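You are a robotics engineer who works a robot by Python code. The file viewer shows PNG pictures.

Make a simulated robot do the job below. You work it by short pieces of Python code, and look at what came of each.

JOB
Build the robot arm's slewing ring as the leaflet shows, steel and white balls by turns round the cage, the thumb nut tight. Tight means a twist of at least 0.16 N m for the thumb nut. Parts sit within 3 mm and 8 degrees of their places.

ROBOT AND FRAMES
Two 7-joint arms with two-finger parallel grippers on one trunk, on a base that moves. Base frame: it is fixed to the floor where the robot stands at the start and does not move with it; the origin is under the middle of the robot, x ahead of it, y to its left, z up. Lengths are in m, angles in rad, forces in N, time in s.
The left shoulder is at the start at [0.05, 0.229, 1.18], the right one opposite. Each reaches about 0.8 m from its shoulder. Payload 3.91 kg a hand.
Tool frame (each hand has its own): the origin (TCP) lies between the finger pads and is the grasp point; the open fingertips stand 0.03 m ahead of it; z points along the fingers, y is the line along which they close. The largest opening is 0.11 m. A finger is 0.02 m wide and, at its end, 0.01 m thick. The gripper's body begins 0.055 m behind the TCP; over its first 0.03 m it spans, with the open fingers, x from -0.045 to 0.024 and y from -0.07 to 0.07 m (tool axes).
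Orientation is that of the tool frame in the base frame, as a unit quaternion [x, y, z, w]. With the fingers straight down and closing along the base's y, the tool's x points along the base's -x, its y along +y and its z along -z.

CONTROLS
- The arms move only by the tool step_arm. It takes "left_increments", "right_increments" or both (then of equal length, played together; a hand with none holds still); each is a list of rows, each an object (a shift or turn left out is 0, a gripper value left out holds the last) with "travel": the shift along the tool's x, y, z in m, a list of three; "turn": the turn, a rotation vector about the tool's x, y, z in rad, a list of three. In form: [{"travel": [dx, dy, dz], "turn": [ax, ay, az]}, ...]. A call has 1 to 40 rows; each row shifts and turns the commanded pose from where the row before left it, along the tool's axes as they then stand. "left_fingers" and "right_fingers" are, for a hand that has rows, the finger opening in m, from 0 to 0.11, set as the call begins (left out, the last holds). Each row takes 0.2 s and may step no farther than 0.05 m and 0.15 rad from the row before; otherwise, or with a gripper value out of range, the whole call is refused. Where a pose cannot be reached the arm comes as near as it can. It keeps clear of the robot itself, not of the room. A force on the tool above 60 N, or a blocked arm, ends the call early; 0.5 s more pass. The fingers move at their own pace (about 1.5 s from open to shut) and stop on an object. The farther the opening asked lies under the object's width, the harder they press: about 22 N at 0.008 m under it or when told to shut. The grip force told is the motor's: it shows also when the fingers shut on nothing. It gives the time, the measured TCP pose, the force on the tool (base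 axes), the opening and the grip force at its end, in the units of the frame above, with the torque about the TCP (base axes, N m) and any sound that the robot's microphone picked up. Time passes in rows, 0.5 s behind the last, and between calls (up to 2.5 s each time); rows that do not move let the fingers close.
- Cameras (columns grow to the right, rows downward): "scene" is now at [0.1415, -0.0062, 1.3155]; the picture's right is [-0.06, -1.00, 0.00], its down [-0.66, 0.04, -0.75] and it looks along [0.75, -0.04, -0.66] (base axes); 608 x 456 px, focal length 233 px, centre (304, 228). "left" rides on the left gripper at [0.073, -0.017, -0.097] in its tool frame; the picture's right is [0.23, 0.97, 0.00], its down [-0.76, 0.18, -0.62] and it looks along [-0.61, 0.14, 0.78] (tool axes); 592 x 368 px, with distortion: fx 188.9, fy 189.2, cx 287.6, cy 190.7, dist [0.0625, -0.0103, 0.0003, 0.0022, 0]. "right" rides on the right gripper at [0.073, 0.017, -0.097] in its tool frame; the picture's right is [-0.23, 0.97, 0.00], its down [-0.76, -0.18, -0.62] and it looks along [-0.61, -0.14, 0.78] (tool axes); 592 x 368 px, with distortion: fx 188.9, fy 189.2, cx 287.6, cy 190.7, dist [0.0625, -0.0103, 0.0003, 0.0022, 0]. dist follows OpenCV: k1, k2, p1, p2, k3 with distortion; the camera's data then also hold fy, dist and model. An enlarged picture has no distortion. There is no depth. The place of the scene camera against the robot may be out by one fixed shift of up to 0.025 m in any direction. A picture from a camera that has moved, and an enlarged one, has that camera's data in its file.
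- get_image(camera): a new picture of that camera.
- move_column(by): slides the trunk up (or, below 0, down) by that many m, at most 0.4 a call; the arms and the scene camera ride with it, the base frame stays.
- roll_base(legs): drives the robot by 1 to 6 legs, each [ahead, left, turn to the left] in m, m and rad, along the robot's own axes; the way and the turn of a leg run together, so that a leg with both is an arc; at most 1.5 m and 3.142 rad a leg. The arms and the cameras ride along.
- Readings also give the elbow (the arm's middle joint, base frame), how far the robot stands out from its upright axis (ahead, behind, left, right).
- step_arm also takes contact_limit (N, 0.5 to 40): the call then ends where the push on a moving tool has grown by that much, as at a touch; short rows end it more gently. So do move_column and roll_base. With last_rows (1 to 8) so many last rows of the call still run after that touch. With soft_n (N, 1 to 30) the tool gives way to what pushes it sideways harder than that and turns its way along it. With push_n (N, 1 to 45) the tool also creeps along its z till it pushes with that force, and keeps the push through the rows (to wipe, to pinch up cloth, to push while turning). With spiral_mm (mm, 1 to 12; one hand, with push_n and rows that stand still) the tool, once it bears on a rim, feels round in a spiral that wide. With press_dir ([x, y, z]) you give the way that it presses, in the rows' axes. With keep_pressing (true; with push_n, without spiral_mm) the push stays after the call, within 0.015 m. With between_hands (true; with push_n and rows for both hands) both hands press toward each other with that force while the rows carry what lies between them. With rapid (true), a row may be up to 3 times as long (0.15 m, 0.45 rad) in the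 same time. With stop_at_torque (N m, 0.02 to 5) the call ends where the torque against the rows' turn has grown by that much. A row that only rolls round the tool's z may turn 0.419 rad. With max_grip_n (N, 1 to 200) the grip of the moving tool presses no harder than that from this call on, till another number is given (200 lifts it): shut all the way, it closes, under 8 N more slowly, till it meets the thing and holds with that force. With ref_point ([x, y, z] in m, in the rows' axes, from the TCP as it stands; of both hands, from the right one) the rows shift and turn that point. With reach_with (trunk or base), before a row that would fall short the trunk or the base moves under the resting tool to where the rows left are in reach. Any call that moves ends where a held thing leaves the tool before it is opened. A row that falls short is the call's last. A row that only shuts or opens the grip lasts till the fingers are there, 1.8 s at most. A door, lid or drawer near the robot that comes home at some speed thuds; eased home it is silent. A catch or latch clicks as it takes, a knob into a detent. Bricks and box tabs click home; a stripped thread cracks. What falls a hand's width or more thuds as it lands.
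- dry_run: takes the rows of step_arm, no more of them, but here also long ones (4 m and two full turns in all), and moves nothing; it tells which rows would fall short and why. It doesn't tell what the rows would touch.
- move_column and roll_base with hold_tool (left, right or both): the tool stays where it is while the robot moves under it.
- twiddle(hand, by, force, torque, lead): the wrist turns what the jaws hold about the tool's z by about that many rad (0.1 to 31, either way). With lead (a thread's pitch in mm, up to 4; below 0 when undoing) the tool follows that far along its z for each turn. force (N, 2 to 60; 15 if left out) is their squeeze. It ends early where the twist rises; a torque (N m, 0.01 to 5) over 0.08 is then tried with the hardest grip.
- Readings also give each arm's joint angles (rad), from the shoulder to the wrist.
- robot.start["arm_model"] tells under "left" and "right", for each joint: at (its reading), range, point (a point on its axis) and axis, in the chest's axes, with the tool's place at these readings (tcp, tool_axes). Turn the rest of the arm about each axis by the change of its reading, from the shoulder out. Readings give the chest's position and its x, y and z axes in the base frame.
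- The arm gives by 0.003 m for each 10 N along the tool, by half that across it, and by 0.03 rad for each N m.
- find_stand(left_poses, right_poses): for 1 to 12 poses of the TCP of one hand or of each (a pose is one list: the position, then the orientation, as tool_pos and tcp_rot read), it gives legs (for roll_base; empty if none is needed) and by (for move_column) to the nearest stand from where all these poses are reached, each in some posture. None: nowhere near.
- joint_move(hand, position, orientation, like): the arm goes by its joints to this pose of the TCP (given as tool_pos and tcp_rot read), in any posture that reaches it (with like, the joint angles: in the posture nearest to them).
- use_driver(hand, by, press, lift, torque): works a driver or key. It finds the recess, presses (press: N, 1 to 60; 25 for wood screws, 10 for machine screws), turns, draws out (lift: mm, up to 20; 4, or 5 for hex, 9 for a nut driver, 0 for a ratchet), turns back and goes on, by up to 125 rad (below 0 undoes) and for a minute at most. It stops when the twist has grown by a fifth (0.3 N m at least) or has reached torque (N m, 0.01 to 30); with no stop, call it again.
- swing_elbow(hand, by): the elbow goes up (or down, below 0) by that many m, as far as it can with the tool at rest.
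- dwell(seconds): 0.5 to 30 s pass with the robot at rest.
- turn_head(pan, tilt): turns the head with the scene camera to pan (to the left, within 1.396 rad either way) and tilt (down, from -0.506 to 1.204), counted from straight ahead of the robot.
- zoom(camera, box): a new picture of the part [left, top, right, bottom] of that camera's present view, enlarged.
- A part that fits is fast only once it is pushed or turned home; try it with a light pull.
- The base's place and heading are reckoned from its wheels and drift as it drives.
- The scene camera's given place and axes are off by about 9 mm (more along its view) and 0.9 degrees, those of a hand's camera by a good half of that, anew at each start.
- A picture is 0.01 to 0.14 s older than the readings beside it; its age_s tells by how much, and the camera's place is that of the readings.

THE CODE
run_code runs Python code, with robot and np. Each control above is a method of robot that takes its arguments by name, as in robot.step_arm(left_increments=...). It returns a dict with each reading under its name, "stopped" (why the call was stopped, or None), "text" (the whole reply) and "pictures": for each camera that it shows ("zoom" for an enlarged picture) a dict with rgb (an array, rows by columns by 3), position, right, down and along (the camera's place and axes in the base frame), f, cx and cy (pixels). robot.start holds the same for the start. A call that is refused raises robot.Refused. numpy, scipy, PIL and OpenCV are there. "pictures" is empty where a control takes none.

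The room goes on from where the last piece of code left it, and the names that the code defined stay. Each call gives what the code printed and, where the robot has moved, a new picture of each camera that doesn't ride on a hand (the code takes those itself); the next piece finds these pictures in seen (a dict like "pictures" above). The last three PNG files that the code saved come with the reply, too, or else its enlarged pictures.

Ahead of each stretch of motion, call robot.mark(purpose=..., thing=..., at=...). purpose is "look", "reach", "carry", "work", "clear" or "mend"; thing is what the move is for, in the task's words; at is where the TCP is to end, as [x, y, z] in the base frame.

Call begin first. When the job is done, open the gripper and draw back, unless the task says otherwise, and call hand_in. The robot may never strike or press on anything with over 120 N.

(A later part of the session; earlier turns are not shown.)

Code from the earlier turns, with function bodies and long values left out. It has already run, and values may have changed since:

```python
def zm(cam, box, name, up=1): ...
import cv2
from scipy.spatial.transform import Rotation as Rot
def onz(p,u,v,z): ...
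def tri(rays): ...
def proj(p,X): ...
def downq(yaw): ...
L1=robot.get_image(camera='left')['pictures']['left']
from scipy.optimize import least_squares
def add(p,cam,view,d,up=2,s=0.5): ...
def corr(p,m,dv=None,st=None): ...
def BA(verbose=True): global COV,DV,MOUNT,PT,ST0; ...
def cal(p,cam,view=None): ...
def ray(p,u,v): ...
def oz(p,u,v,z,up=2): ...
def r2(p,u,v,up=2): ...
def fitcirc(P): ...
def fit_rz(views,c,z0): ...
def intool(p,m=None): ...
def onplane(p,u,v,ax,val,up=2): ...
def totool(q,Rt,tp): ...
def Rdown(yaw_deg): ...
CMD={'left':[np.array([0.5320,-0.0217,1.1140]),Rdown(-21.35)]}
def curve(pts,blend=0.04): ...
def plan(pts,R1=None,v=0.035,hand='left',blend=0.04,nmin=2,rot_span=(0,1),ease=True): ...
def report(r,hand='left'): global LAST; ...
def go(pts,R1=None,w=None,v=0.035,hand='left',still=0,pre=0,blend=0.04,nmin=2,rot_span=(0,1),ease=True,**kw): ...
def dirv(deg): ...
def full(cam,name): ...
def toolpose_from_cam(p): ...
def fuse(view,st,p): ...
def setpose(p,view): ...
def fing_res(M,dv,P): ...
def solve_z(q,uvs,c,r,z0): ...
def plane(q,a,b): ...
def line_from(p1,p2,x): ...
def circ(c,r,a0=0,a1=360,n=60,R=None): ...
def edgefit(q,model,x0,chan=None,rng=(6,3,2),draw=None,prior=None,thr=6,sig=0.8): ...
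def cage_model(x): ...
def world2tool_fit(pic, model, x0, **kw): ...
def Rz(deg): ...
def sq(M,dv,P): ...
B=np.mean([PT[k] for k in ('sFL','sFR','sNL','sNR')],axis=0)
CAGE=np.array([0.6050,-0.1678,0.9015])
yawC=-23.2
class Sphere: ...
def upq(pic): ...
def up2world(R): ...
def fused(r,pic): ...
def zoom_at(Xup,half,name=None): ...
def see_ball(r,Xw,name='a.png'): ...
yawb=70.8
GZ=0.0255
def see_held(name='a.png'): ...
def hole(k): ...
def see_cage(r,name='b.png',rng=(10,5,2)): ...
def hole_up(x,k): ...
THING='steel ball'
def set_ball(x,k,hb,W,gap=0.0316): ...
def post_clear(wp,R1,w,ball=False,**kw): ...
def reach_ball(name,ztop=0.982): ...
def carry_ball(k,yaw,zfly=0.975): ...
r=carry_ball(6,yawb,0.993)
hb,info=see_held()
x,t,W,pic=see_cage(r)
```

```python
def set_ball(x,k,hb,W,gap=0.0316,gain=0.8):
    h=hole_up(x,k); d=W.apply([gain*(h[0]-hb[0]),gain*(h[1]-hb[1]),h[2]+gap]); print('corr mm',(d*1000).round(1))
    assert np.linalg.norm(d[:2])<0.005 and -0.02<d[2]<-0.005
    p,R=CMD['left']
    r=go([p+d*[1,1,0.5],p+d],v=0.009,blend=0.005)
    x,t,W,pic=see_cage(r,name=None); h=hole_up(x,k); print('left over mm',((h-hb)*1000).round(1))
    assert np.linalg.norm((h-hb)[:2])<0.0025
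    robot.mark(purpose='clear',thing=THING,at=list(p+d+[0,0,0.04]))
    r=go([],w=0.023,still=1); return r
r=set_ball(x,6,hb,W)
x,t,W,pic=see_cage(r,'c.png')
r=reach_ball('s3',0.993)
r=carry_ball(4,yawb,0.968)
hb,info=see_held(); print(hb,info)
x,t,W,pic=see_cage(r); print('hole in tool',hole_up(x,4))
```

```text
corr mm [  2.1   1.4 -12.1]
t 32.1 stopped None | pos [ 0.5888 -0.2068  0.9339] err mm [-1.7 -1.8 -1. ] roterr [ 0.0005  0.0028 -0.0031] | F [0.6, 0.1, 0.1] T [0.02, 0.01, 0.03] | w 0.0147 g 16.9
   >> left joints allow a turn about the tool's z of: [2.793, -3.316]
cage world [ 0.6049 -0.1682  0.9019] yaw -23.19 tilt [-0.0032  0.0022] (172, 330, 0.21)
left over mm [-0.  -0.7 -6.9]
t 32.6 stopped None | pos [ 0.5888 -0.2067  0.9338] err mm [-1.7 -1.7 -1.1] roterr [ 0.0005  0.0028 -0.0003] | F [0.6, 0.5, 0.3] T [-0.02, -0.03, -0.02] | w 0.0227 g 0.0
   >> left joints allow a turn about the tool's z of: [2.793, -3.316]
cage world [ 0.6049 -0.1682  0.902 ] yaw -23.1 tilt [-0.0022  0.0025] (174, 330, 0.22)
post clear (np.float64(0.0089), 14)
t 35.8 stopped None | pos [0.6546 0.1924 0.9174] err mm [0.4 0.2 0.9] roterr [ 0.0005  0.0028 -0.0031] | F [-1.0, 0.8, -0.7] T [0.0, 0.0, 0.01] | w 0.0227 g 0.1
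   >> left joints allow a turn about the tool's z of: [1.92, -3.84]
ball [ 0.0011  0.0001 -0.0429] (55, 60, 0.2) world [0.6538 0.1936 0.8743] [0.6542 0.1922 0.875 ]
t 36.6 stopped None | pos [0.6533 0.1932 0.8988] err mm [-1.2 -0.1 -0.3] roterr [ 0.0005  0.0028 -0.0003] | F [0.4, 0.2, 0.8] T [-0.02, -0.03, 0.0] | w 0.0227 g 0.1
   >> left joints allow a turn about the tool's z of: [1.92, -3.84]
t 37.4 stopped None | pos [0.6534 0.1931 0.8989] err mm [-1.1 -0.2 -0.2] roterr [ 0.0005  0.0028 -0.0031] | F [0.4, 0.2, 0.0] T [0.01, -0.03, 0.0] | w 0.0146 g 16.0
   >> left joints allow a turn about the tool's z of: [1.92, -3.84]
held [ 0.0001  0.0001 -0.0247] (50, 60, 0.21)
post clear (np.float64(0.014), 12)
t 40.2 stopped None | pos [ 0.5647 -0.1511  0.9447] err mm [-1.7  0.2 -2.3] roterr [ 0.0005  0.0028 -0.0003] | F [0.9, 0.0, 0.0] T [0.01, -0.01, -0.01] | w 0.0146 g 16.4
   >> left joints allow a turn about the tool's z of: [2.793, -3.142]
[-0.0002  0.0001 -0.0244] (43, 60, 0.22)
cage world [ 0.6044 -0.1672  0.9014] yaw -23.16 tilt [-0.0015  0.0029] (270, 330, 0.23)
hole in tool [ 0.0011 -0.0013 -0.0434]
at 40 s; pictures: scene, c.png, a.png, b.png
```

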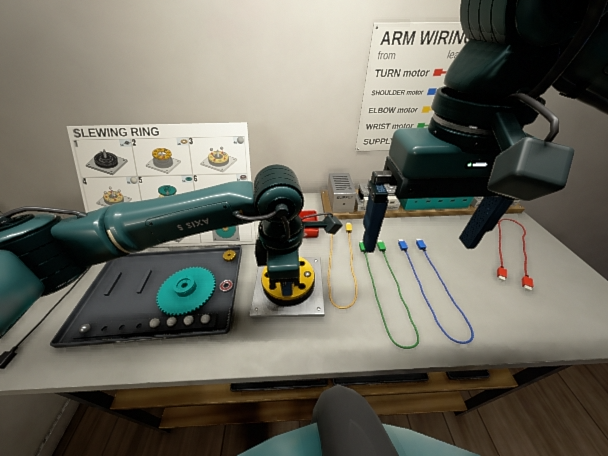

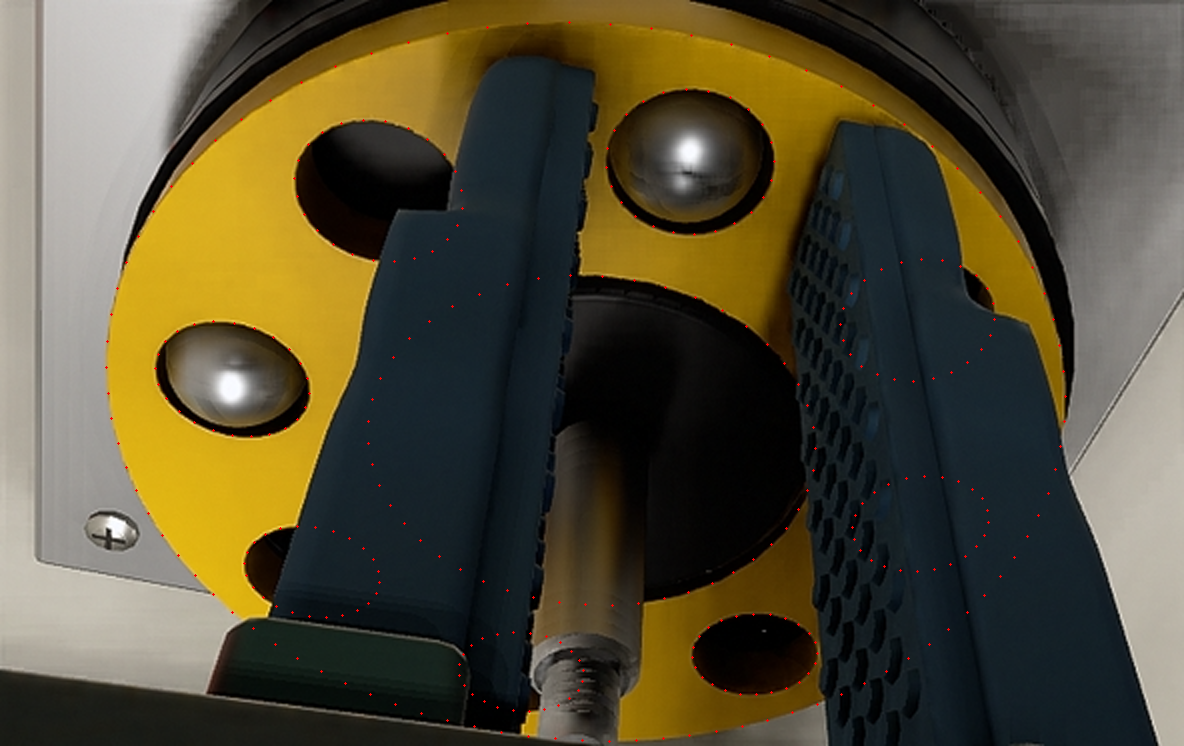

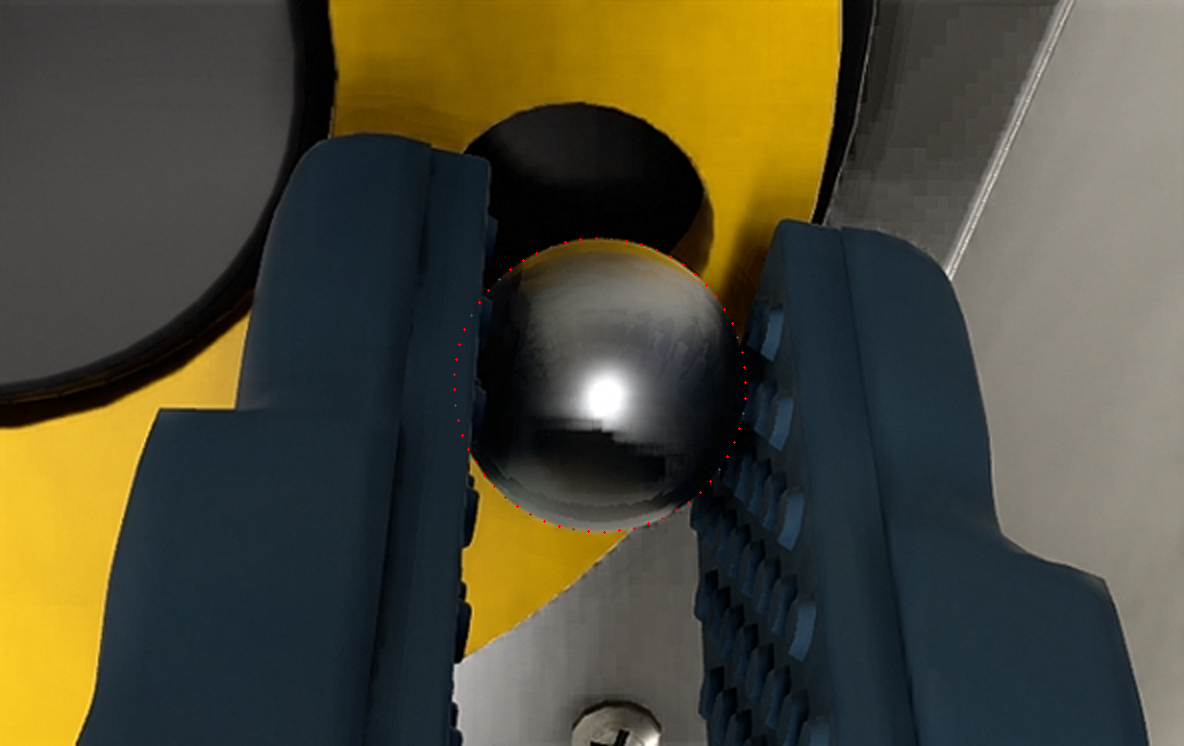

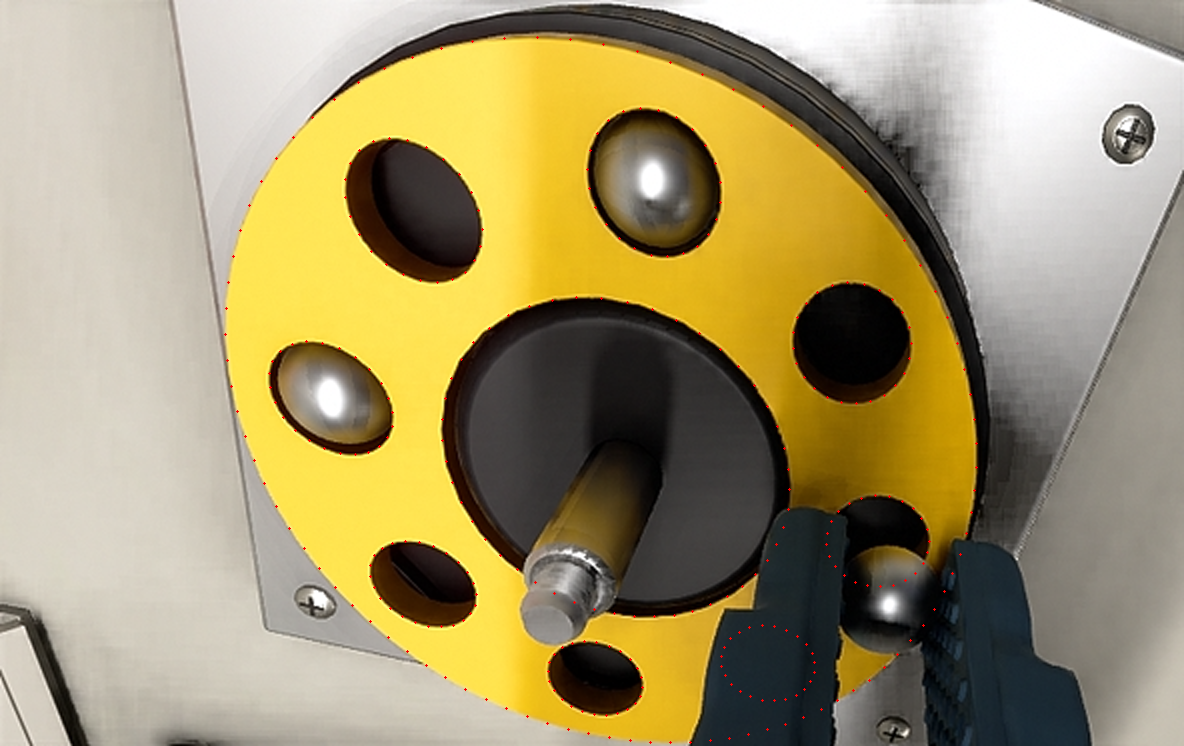

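```python
print(r['text'])
Sg=zm('scene',[130,240,260,340],'a.png',2)
Sall=zm('scene',[30,200,290,395],'b.png',2)
Rg=zm('right',[420,30,592,180],'c.png',2)
```

```text
time: 40.2
left_tool_pos: [0.5647, -0.1511, 0.9447]
left_tcp_rot: [-0.579, 0.815, 0.001, -0.001]
left_ft_force: [0.9, 0.0, 0.0]
left_wrist_torque: [0.01, -0.01, -0.01]
left_grip_width: 0.0146
left_grip_force: 16.4
left_joint angles: [1.278, 0.389, -1.395, 1.843, -1.813, 1.703, -0.117]
left_elbow: [0.6122, 0.1443, 1.1023]
right_tool_pos: [0.4382, -0.2827, 1.1334]
right_tcp_rot: [0.187, 0.982, 0.0, 0.0]
right_ft_force: [-0.1, -0.1, 0.6]
right_wrist_torque: [0.01, 0.03, 0.03]
right_grip_width: 0.1098
right_grip_force: 0.2
right_joint angles: [1.658, 0.684, -1.147, 2.152, -1.234, 1.927, -1.599]
right_elbow: [0.3122, -0.5326, 1.2127]
left joints allow a turn about the tool's z of: [2.793, -3.142]
trunk travel left (down, up): [-0.4, 0.103]
robot x, y, heading: [0.1816, -0.042, -0.37]
stands out: [0.455, 0.295, 0.386, 0.479]
chest position: [0.1823, -0.0393, 1.1835]
chest axes: [[0.9307, -0.3659, 0.0], [0.3659, 0.9307, 0.0], [0.0, 0.0, 1.0]]
head pan, tilt: [-0.056, 0.723]
at 40 s; pictures: a.png, b.png, c.png
```

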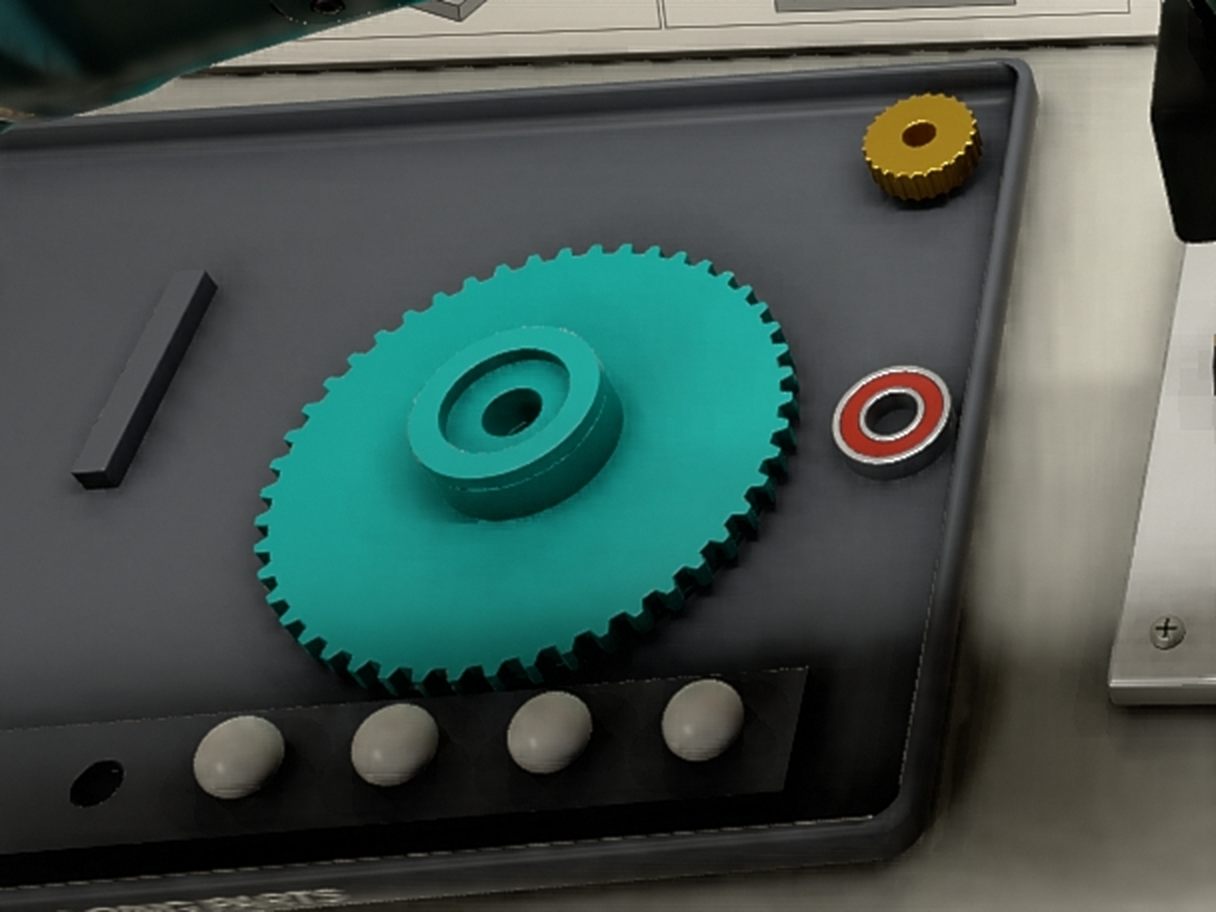

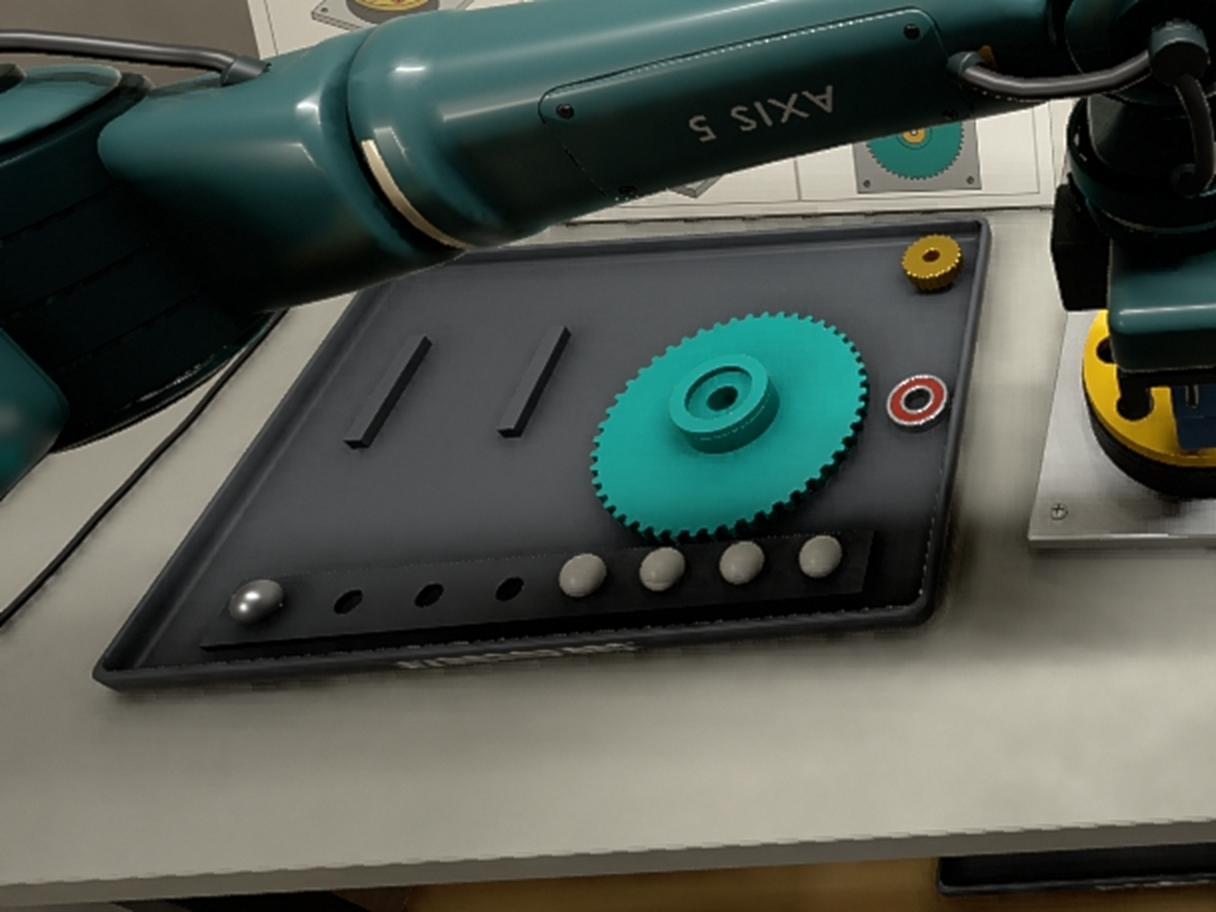

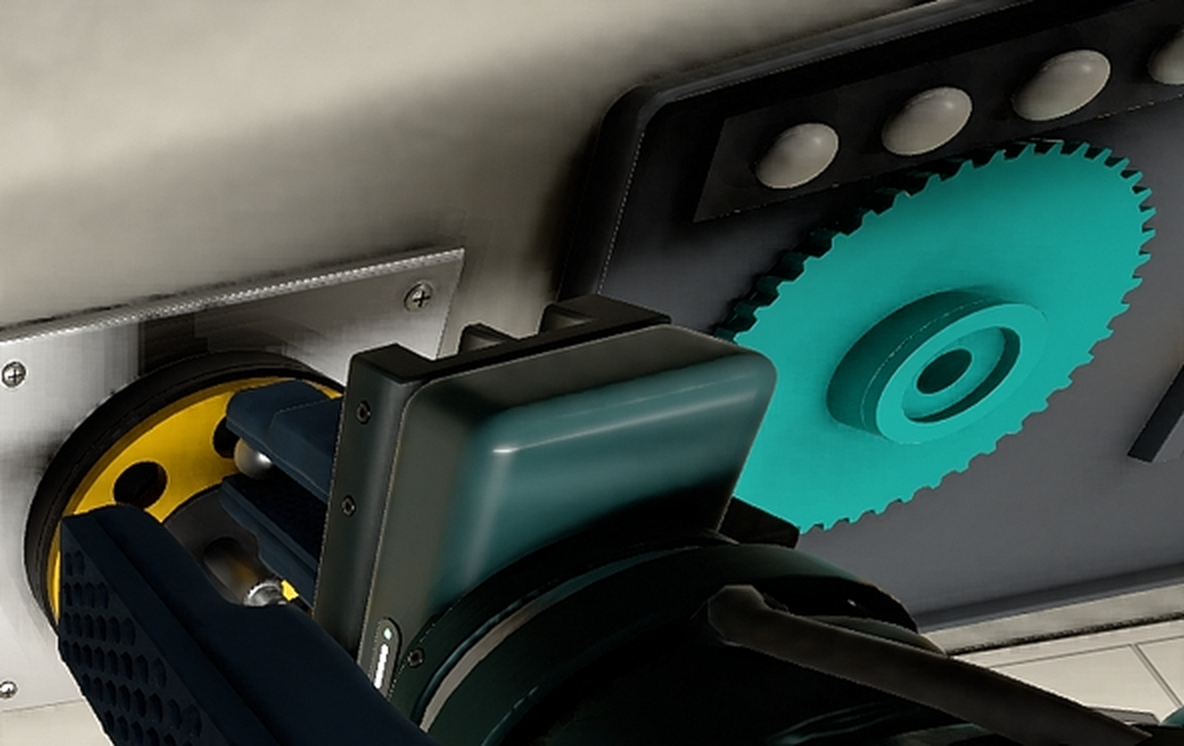

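```python
def resect(pic,cam,d,up=2):
    q0=cal(pic,cam)
    X=np.array([PT[k] for k in d]); uv=np.array(list(d.values()))/up
    def f(y): return np.r_[((proj(corr(q0,np.zeros(6),y),X)-uv)/0.5).ravel(),y[:3]/0.002,y[3:]/0.001]
    s=least_squares(f,np.zeros(6),x_scale=0.001); print('resect',s.x,np.abs(s.fun).max().round(1)); return corr(q0,np.zeros(6),s.x)
qs=resect(Sg,'scene',dict(w4=(239,757),w3=(395,745),w2=(550,732),w1=(703,720),nut=(919,134),bear=(892,415),sNL=(1166,633)))
qr=resect(Rg,'right',dict(w1=(797,156),w2=(927,121),w3=(1062,86),sNL=(418,297),sNR=(13,374)))
G,e=tri([r2(qs,504,401),r2(qr,960,375)]); print('hub',G,e,'moved',G-PT['hub'])
print('teeth tips',fit_rz([(qs,[(255,522),(272,468),(325,385),(440,295),(597,245),(750,286),(793,380),(775,462),(702,575),(580,640),(430,675),(300,645),(258,573)])],G[:2],0.877))
print('hub outer',fit_rz([(qs,[(408,425),(530,326),(601,370),(480,479),(560,445),(450,355)])],G[:2],0.893))
print('recess',fit_rz([(qs,[(439,415),(525,348),(569,382),(485,453)])],G[:2],0.893))
print('bore',fit_rz([(qs,[(482,420),(520,389),(542,404),(505,436)])],G[:2],0.888))
print('hub foot',fit_rz([(qs,[(490,520),(580,485),(623,415)])],G[:2],0.877))
for k in ('w1','w2','w3','w4'):
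    d=G-PT[k]; print(k,np.linalg.norm(d[:2]).round(4),np.degrees(np.arctan2(d[1],d[0])).round(1))
```

```text
resect [ 0.0015  0.0001 -0.0022 -0.0001  0.0001  0.0004] 1.1
resect [-0.0002 -0.0003 -0.0013  0.0005  0.0004 -0.0002] 0.6
hub [0.6794 0.0407 0.8925] [0.00015016735733596842, 0.00015016735733603344] moved [-0.0397  0.0001 -0.0004]
teeth tips (array([0.8747, 0.0597]), np.float64(0.0009844068686172432))
hub outer (array([0.893 , 0.0212]), np.float64(0.0003708581669467873))
recess (array([0.8931, 0.0143]), np.float64(0.00024011843823915405))
bore (array([0.888 , 0.0065]), np.float64(0.00018958826549309515))
hub foot (array([0.878, 0.022]), np.float64(0.00010284698473562305))
w1 0.0931 18.6
w2 0.0777 -0.4
w3 0.0739 -24.6
w4 0.0833 -47.1
at 40 s; pictures: none, as the robot has not moved
```

```python
GEAR=G.copy()
r=set_ball(x,4,hb,W)
x,t,W,pic=see_cage(r,'c.png')
r=reach_ball('s4',0.972)
r=carry_ball(2,yawb,0.968)
hb,info=see_held(); print(hb,info)
x,t,W,pic=see_cage(r); print('hole in tool',hole_up(x,2))
```

```text
corr mm [  1.3   0.6 -11.8]
t 41.0 stopped None | pos [ 0.5669 -0.1494  0.9339] err mm [-0.8  1.3 -1.3] roterr [ 0.0005  0.0028 -0.0031] | F [0.0, 0.5, -0.8] T [0.02, 0.02, -0.02] | w 0.0146 g 16.4
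   >> left joints allow a turn about the tool's z of: [2.793, -3.142]
cage world [ 0.6051 -0.1673  0.9013] yaw -23.23 tilt [-0.0031  0.0033] (261, 330, 0.23)
left over mm [-0.7 -0.2 -8. ]
t 41.6 stopped None | pos [ 0.5667 -0.1494  0.9339] err mm [-1.   1.3 -1.3] roterr [ 0.0005  0.0028 -0.0031] | F [0.2, 0.4, -0.6] T [0.02, -0.02, -0.01] | w 0.0224 g 0.0
   >> left joints allow a turn about the tool's z of: [2.793, -3.142]
cage world [ 0.6051 -0.1674  0.9012] yaw -23.22 tilt [-0.0032  0.0026] (285, 330, 0.23)
post clear (np.float64(0.007), 12)
t 44.5 stopped None | pos [0.664  0.2228 0.9133] err mm [-0.8  0.5 -3.2] roterr [ 0.0005  0.0028 -0.0031] | F [-0.4, 0.8, -0.7] T [-0.05, 0.0, 0.0] | w 0.0224 g 0.0
   >> left joints allow a turn about the tool's z of: [1.92, -4.014]
ball [ 0.0004 -0.     -0.0401] (57, 60, 0.21) world [0.6639 0.2232 0.874 ] [0.6648 0.2223 0.875 ]
t 45.2 stopped None | pos [0.6647 0.2235 0.8996] err mm [-0.2  0.8 -2.3] roterr [ 0.0005  0.0028 -0.0031] | F [-0.1, 0.1, -0.6] T [0.0, 0.01, 0.03] | w 0.0224 g 0.1
   >> left joints allow a turn about the tool's z of: [1.92, -4.014]
t 45.8 stopped None | pos [0.6649 0.2234 0.8997] err mm [-0.   0.7 -2.2] roterr [ 0.0005  0.0028 -0.0031] | F [0.0, 0.2, 0.5] T [-0.03, -0.04, 0.0] | w 0.0142 g 16.8
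   >> left joints allow a turn about the tool's z of: [1.92, -4.014]
held [ 0.0006  0.0001 -0.0258] (51, 60, 0.23)
post clear (np.float64(0.0265), 11)
t 48.5 stopped None | pos [ 0.6219 -0.1277  0.9474] err mm [0.4 1.5 0.4] roterr [ 0.0016  0.0012 -0.0031] | F [0.4, 0.5, -0.1] T [0.0, -0.02, -0.02] | w 0.0142 g 16.5
   >> left joints allow a turn about the tool's z of: [2.618, -3.316]
[ 0.0006  0.0001 -0.0258] (45, 60, 0.24)
cage world [ 0.6058 -0.1668  0.9026] yaw -23.2 tilt [-0.004   0.0026] (280, 330, 0.12)
hole in tool [-0.0005 -0.0007 -0.0445]
at 48 s; pictures: scene, c.png, a.png, b.png
```

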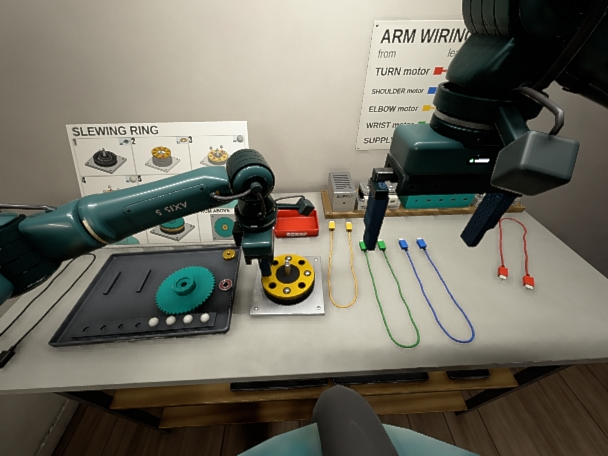

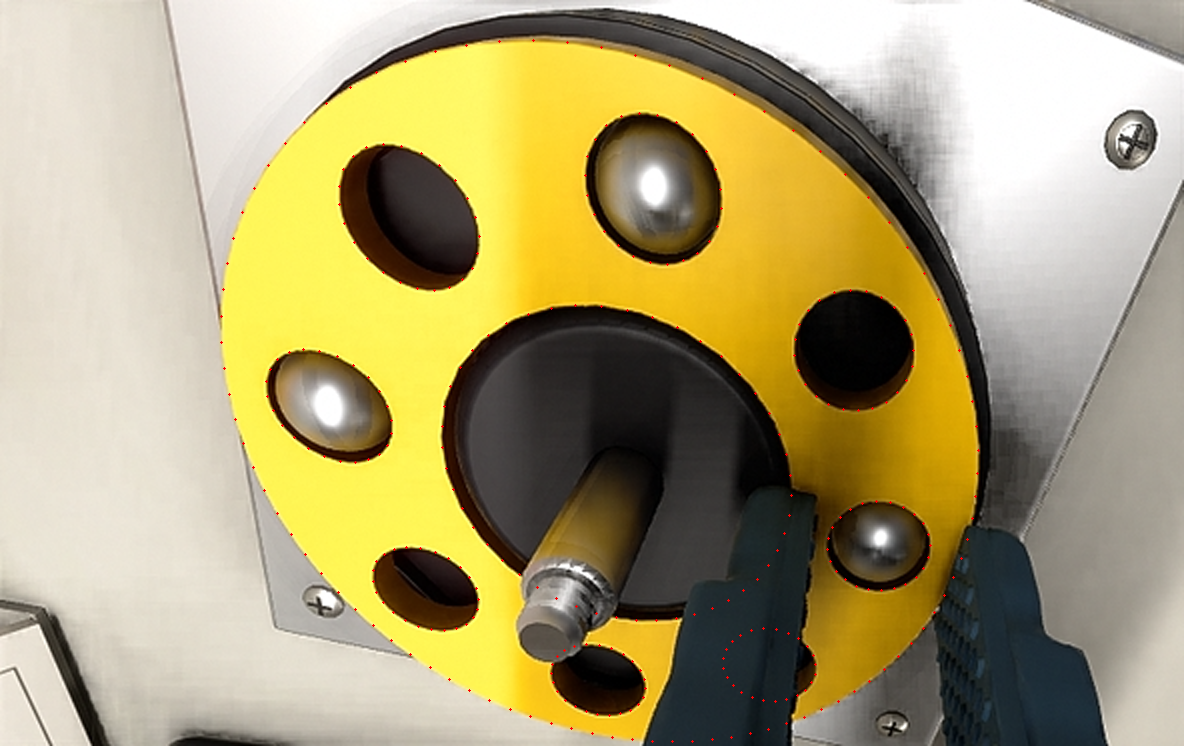

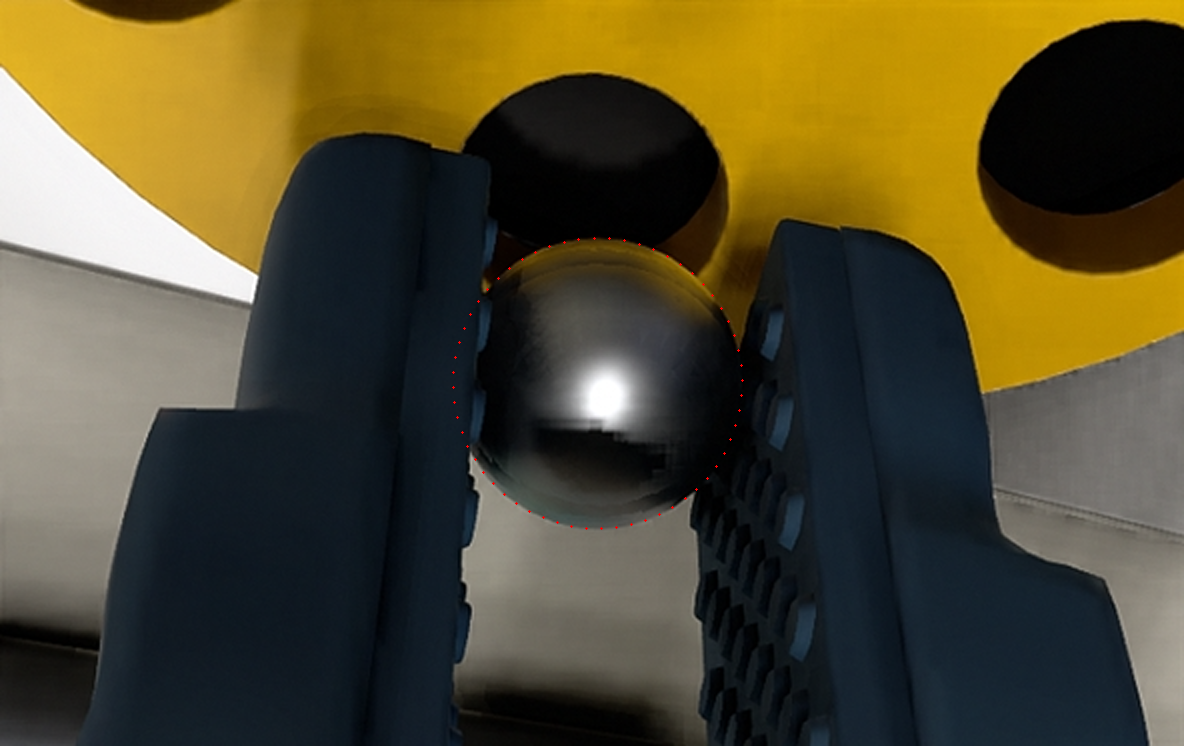

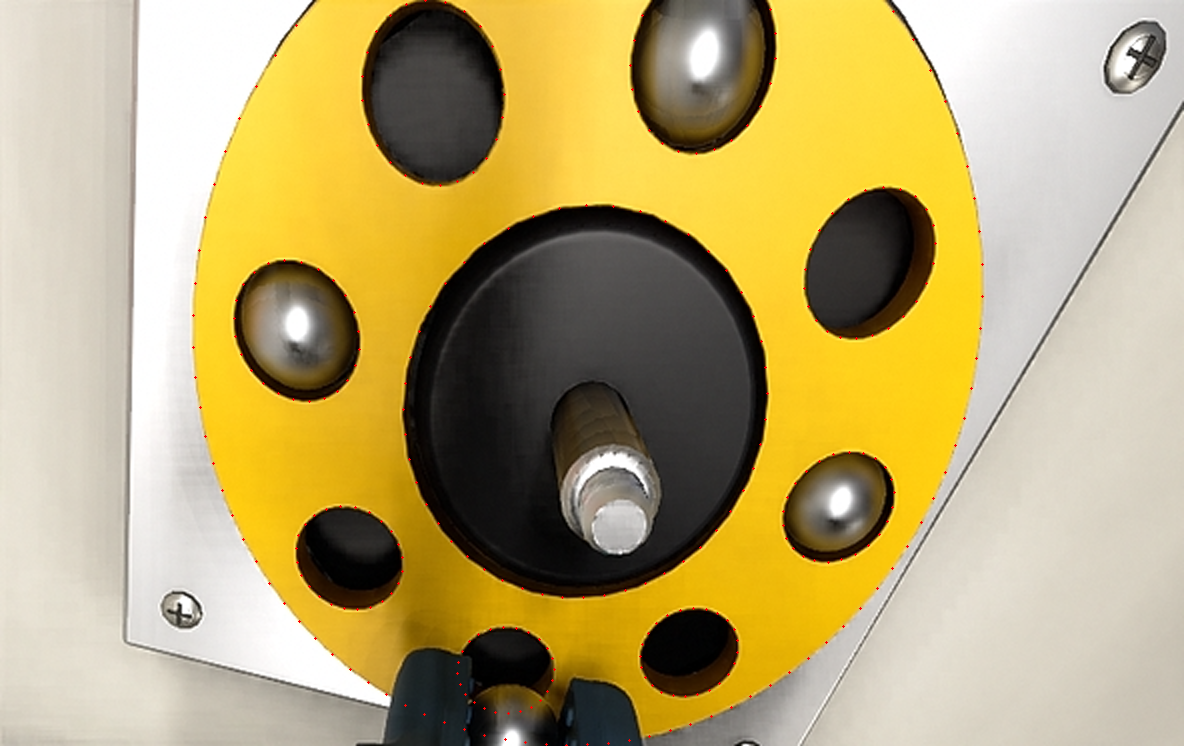

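```python
r=set_ball(x,2,hb,W)
x,t,W,pic=see_cage(r,'c.png')
def gear_now():
    p=robot.zoom(camera='scene',box=[40,230,260,360])['pictures']['zoom']; a=p['rgb'].astype(int)
    m=((a[...,1]-a[...,0]>50)&(a[...,1]>110)).astype(np.uint8); n,lab,st,ce=cv2.connectedComponentsWithStats(m)
    i=1+st[1:,4].argmax(); X=onz(cal(p,'scene'),*ce[i],0.877); print('gear blob',X,st[i,4]); return X
gear_now()
THING='white ball'
r=reach_ball('w1',0.968)
r=carry_ball(7,yawb,0.993)
hb,info=see_held(); print(hb,info)
x,t,W,pic=see_cage(r); print('hole in tool',hole_up(x,7))
```

```text
corr mm [  0.3  -1.  -12.9]
t 49.3 stopped None | pos [ 0.6215 -0.1296  0.9335] err mm [-0.3  0.6 -0.6] roterr [ 0.0005  0.0028 -0.0031] | F [0.3, 0.0, -0.4] T [-0.02, -0.01, -0.03] | w 0.0142 g 16.2
   >> left joints allow a turn about the tool's z of: [2.618, -3.316]
cage world [ 0.6056 -0.1679  0.9021] yaw -23.24 tilt [-0.0043  0.0017] (277, 330, 0.24)
left over mm [ 0.1 -0.6 -5.9]
t 49.8 stopped None | pos [ 0.6214 -0.1299  0.9334] err mm [-0.4  0.3 -0.7] roterr [ 0.0005  0.0028 -0.0031] | F [0.6, -0.4, 0.2] T [0.0, -0.02, -0.02] | w 0.0224 g 0.0
   >> left joints allow a turn about the tool's z of: [2.618, -3.316]
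cage world [ 0.6056 -0.1679  0.9021] yaw -23.23 tilt [-0.0036  0.0023] (292, 330, 0.24)
gear blob [0.6913 0.0403 0.877 ] 8297
post clear (np.float64(0.0254), 6)
t 51.5 stopped None | pos [0.5912 0.0134 0.9176] err mm [-0.   2.3  1.1] roterr [ 0.0005  0.0028 -0.0031] | F [0.2, -0.5, -0.2] T [0.0, 0.01, -0.01] | w 0.0224 g 0.1
   >> left joints allow a turn about the tool's z of: [2.618, -3.491]
ball [-0.0009 -0.0011 -0.0432] (60, 60, 0.03) world [0.5911 0.012  0.8738] [0.5912 0.0111 0.875 ]
t 52.4 stopped None | pos [0.5911 0.0102 0.8989] err mm [-0.8  0.4  0.1] roterr [ 0.0005  0.0028 -0.0031] | F [-0.1, 0.9, 2.4] T [-0.03, -0.02, -0.02] | w 0.0224 g 0.1
   >> left joints allow a turn about the tool's z of: [2.618, -3.491]
t 53.0 stopped None | pos [0.5913 0.0101 0.8988] err mm [-0.6  0.3  0. ] roterr [ 0.0016  0.0012 -0.0031] | F [0.7, 1.0, 3.0] T [0.0, -0.03, 0.01] | w 0.0146 g 16.7
   >> left joints allow a turn about the tool's z of: [2.618, -3.491]
held [ 0.0011  0.0001 -0.0246] (48, 60, 0.21)
post clear (np.float64(0.0088), 9)
t 55.2 stopped None | pos [ 0.6189 -0.2065  0.9464] err mm [-1.7  0.3 -0.6] roterr [ 0.0021  0.0039 -0.0031] | F [-0.5, 0.0, -0.9] T [0.0, -0.01, 0.02] | w 0.0146 g 16.9
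   >> left joints allow a turn about the tool's z of: [2.618, -3.491]
[ 0.001   0.0001 -0.0244] (42, 60, 0.21)
cage world [ 0.6055 -0.1675  0.9018] yaw -23.27 tilt [-0.0032  0.0017] (197, 330, 0.23)
hole in tool [ 0.0006 -0.0028 -0.0443]
at 55 s; pictures: scene, c.png, a.png, b.png
```

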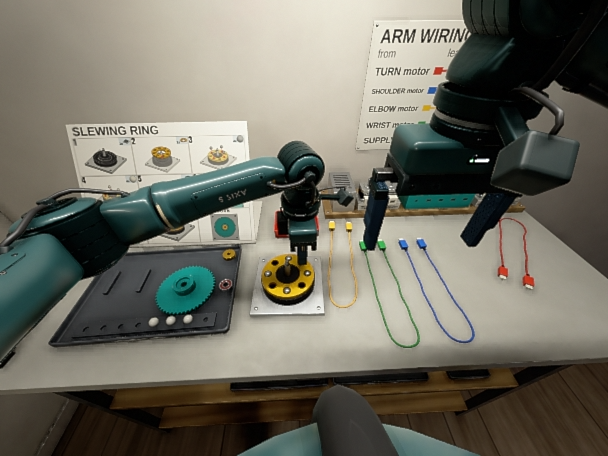

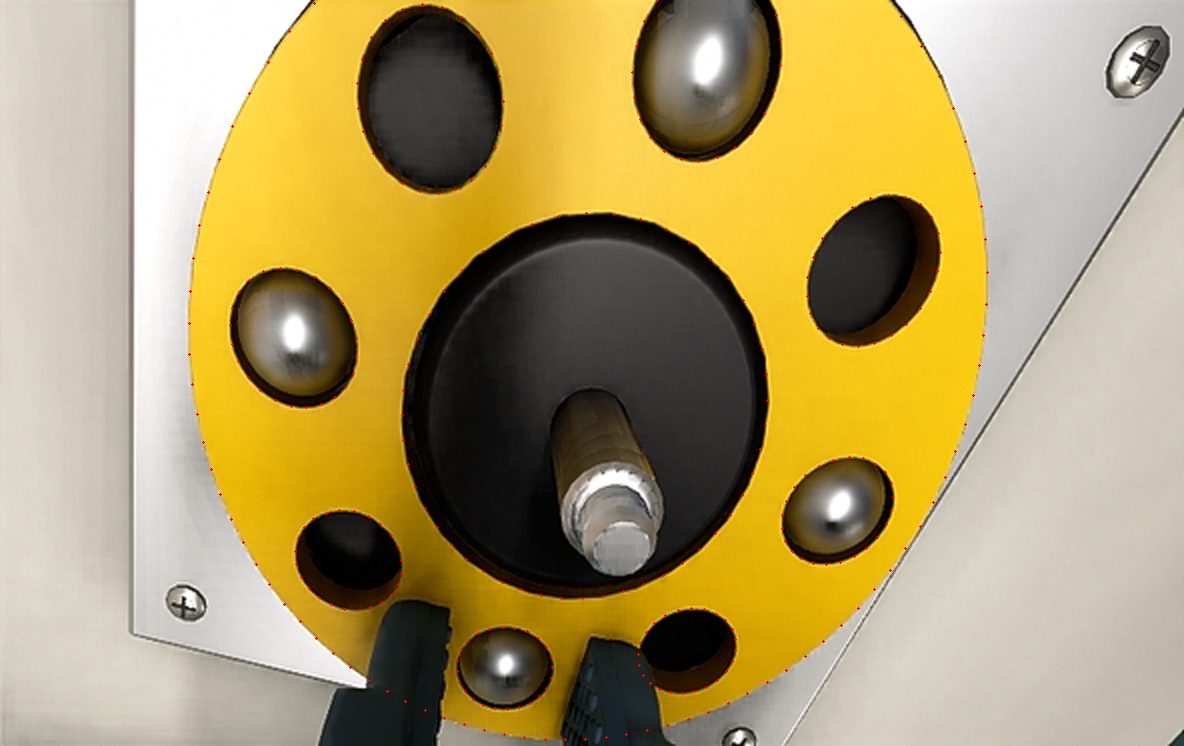

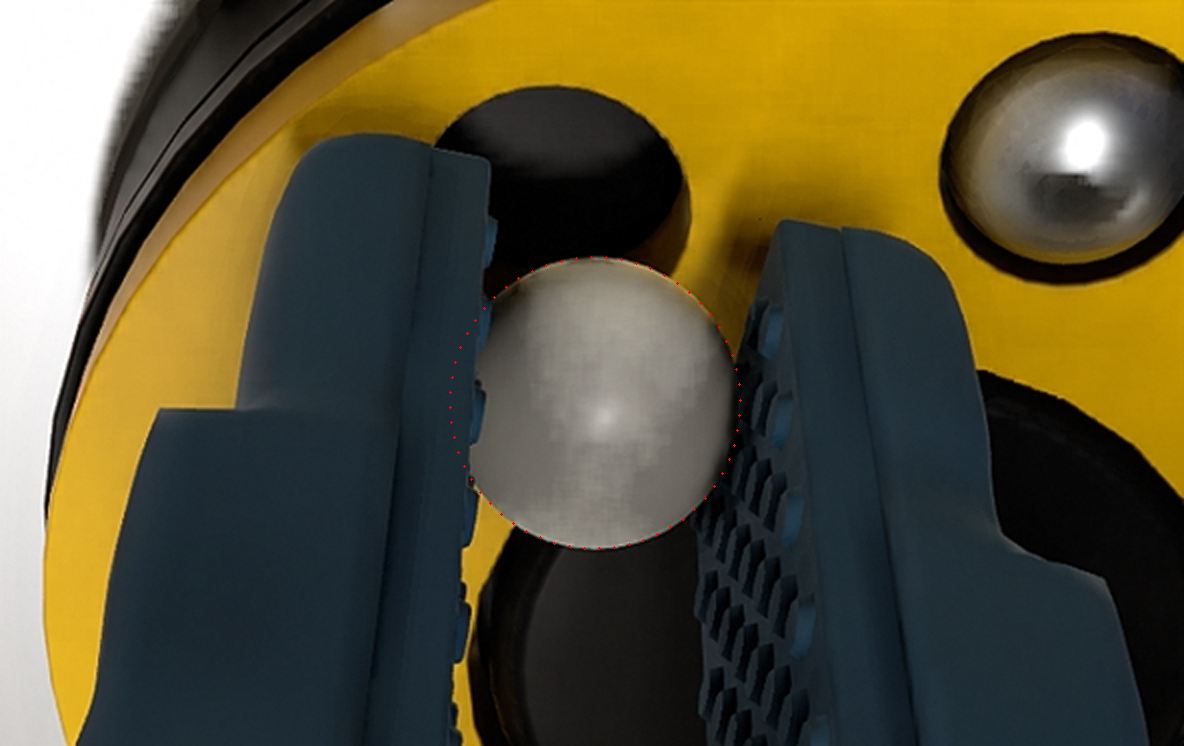

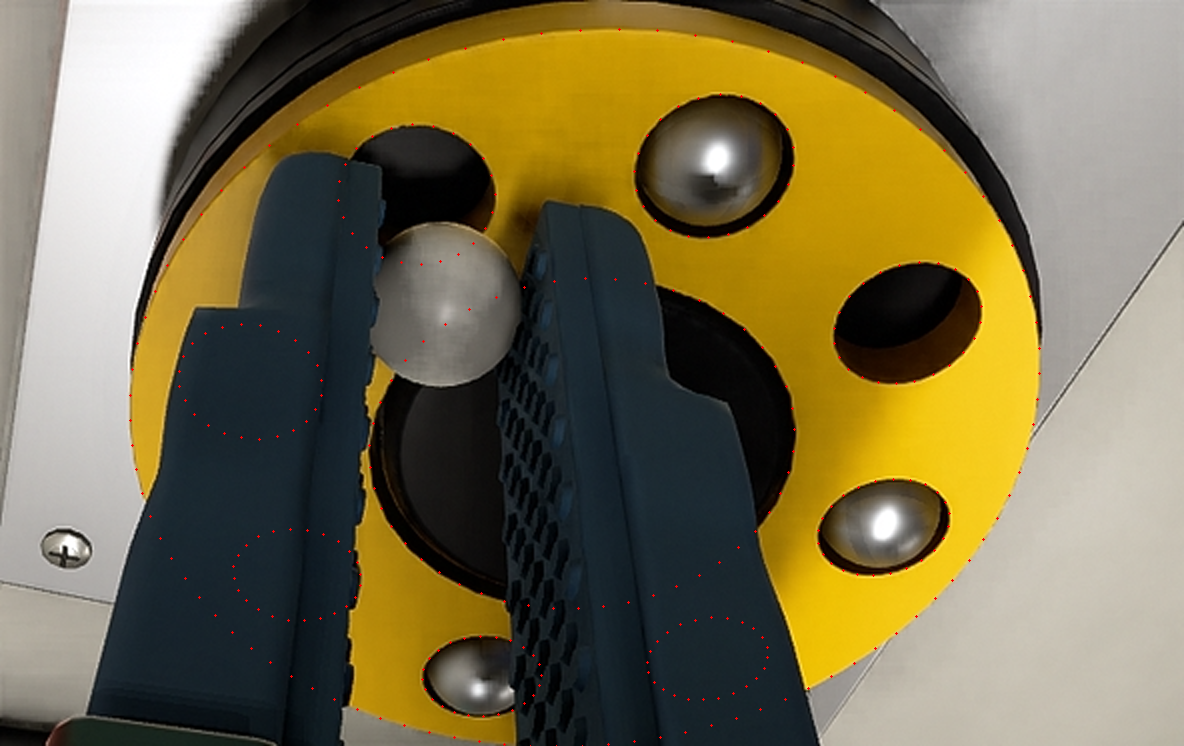

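```python
WOPEN=0.0215
def set_ball(x,k,hb,W,gap=0.032,gain=0.8):
    h=hole_up(x,k); d=W.apply([gain*(h[0]-hb[0]),gain*(h[1]-hb[1]),h[2]+gap]); print('corr mm',(d*1000).round(1))
    assert np.linalg.norm(d[:2])<0.005 and -0.02<d[2]<-0.005
    p,R=CMD['left']
    r=go([p+d*[1,1,0.5],p+d],v=0.009,blend=0.005)
    x,t,W,pic=see_cage(r,name=None); h=hole_up(x,k); print('left over mm',((h-hb)*1000).round(1))
    assert np.linalg.norm((h-hb)[:2])<0.0025
    robot.mark(purpose='clear',thing=THING,at=list(p+d+[0,0,0.04]))
    r=go([],w=WOPEN,still=1); return r
r=set_ball(x,7,hb,W)
x,t,W,pic=see_cage(r,'c.png')
def hover_ball(name,yaw,ztop,v=0.048):
    p,R=CMD['left']; b=PT[name].copy(); b[2]=0.875; hov=b+[0,0,GZ+0.016]; D=hov-p; D[2]=0
    w2=p+0.8*D; w2[2]=0.957
    wp=[np.r_[p[:2],ztop],w2,hov+[0,0,0.02],hov]; kw=dict(v=v,rot_span=(0.12,0.92),blend=0.035)
    c=post_clear(wp,Rdown(yaw),WOPEN,**kw); print('post clear',c); assert c[0]>0.004
    robot.mark(purpose='reach',thing=THING,at=list(b+[0,0,GZ]))
    r=go(wp,Rdown(yaw),**kw)
    x,info,t,W,pic=see_ball(r,b); print('ball',x,info,'world',t+W.apply(x),b)
    return r,x,info,t,W
yaww=-19.2
r,xb,info,t,W=hover_ball('w2',yaww,0.993)
Pw=zoom_at(np.array([0,0.005,-0.04]),85,'b.png')
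```

```text
corr mm [  2.   -1.  -12.3]
t 56.0 stopped None | pos [ 0.6204 -0.2075  0.9341] err mm [-2.2  0.3 -0.6] roterr [ 0.0005  0.0028 -0.0015] | F [0.9, -0.4, -0.9] T [-0.03, -0.04, -0.01] | w 0.0146 g 16.6
   >> left joints allow a turn about the tool's z of: [2.618, -3.491]
cage world [ 0.6052 -0.1675  0.9018] yaw -23.24 tilt [-0.0047  0.0016] (193, 330, 0.21)
left over mm [-0.2 -0.7 -7.5]
t 56.6 stopped None | pos [ 0.6204 -0.2074  0.9341] err mm [-2.2  0.4 -0.6] roterr [ 0.0005  0.0028 -0.0015] | F [0.1, 0.1, 0.0] T [-0.01, -0.03, 0.0] | w 0.0216 g 0.1
   >> left joints allow a turn about the tool's z of: [2.618, -3.491]
cage world [ 0.6052 -0.1675  0.9018] yaw -23.24 tilt [-0.0046  0.0015] (214, 330, 0.23)
post clear (np.float64(0.0073), 19)
t 61.0 stopped None | pos [0.6018 0.0414 0.9158] err mm [ 0.1  0.2 -0.7] roterr [-0.0003 -0.002  -0.0044] | F [-0.8, -0.6, 1.1] T [-0.02, -0.02, 0.01] | w 0.0216 g 0.0
   >> left joints allow a turn about the tool's z of: [1.047, -5.061]
ball [ 0.0009 -0.001  -0.0413] (60, 60, 0.04) world [0.6019 0.0403 0.8741] [0.6017 0.0412 0.875 ]
at 61 s; pictures: scene, c.png, a.png, b.png
```

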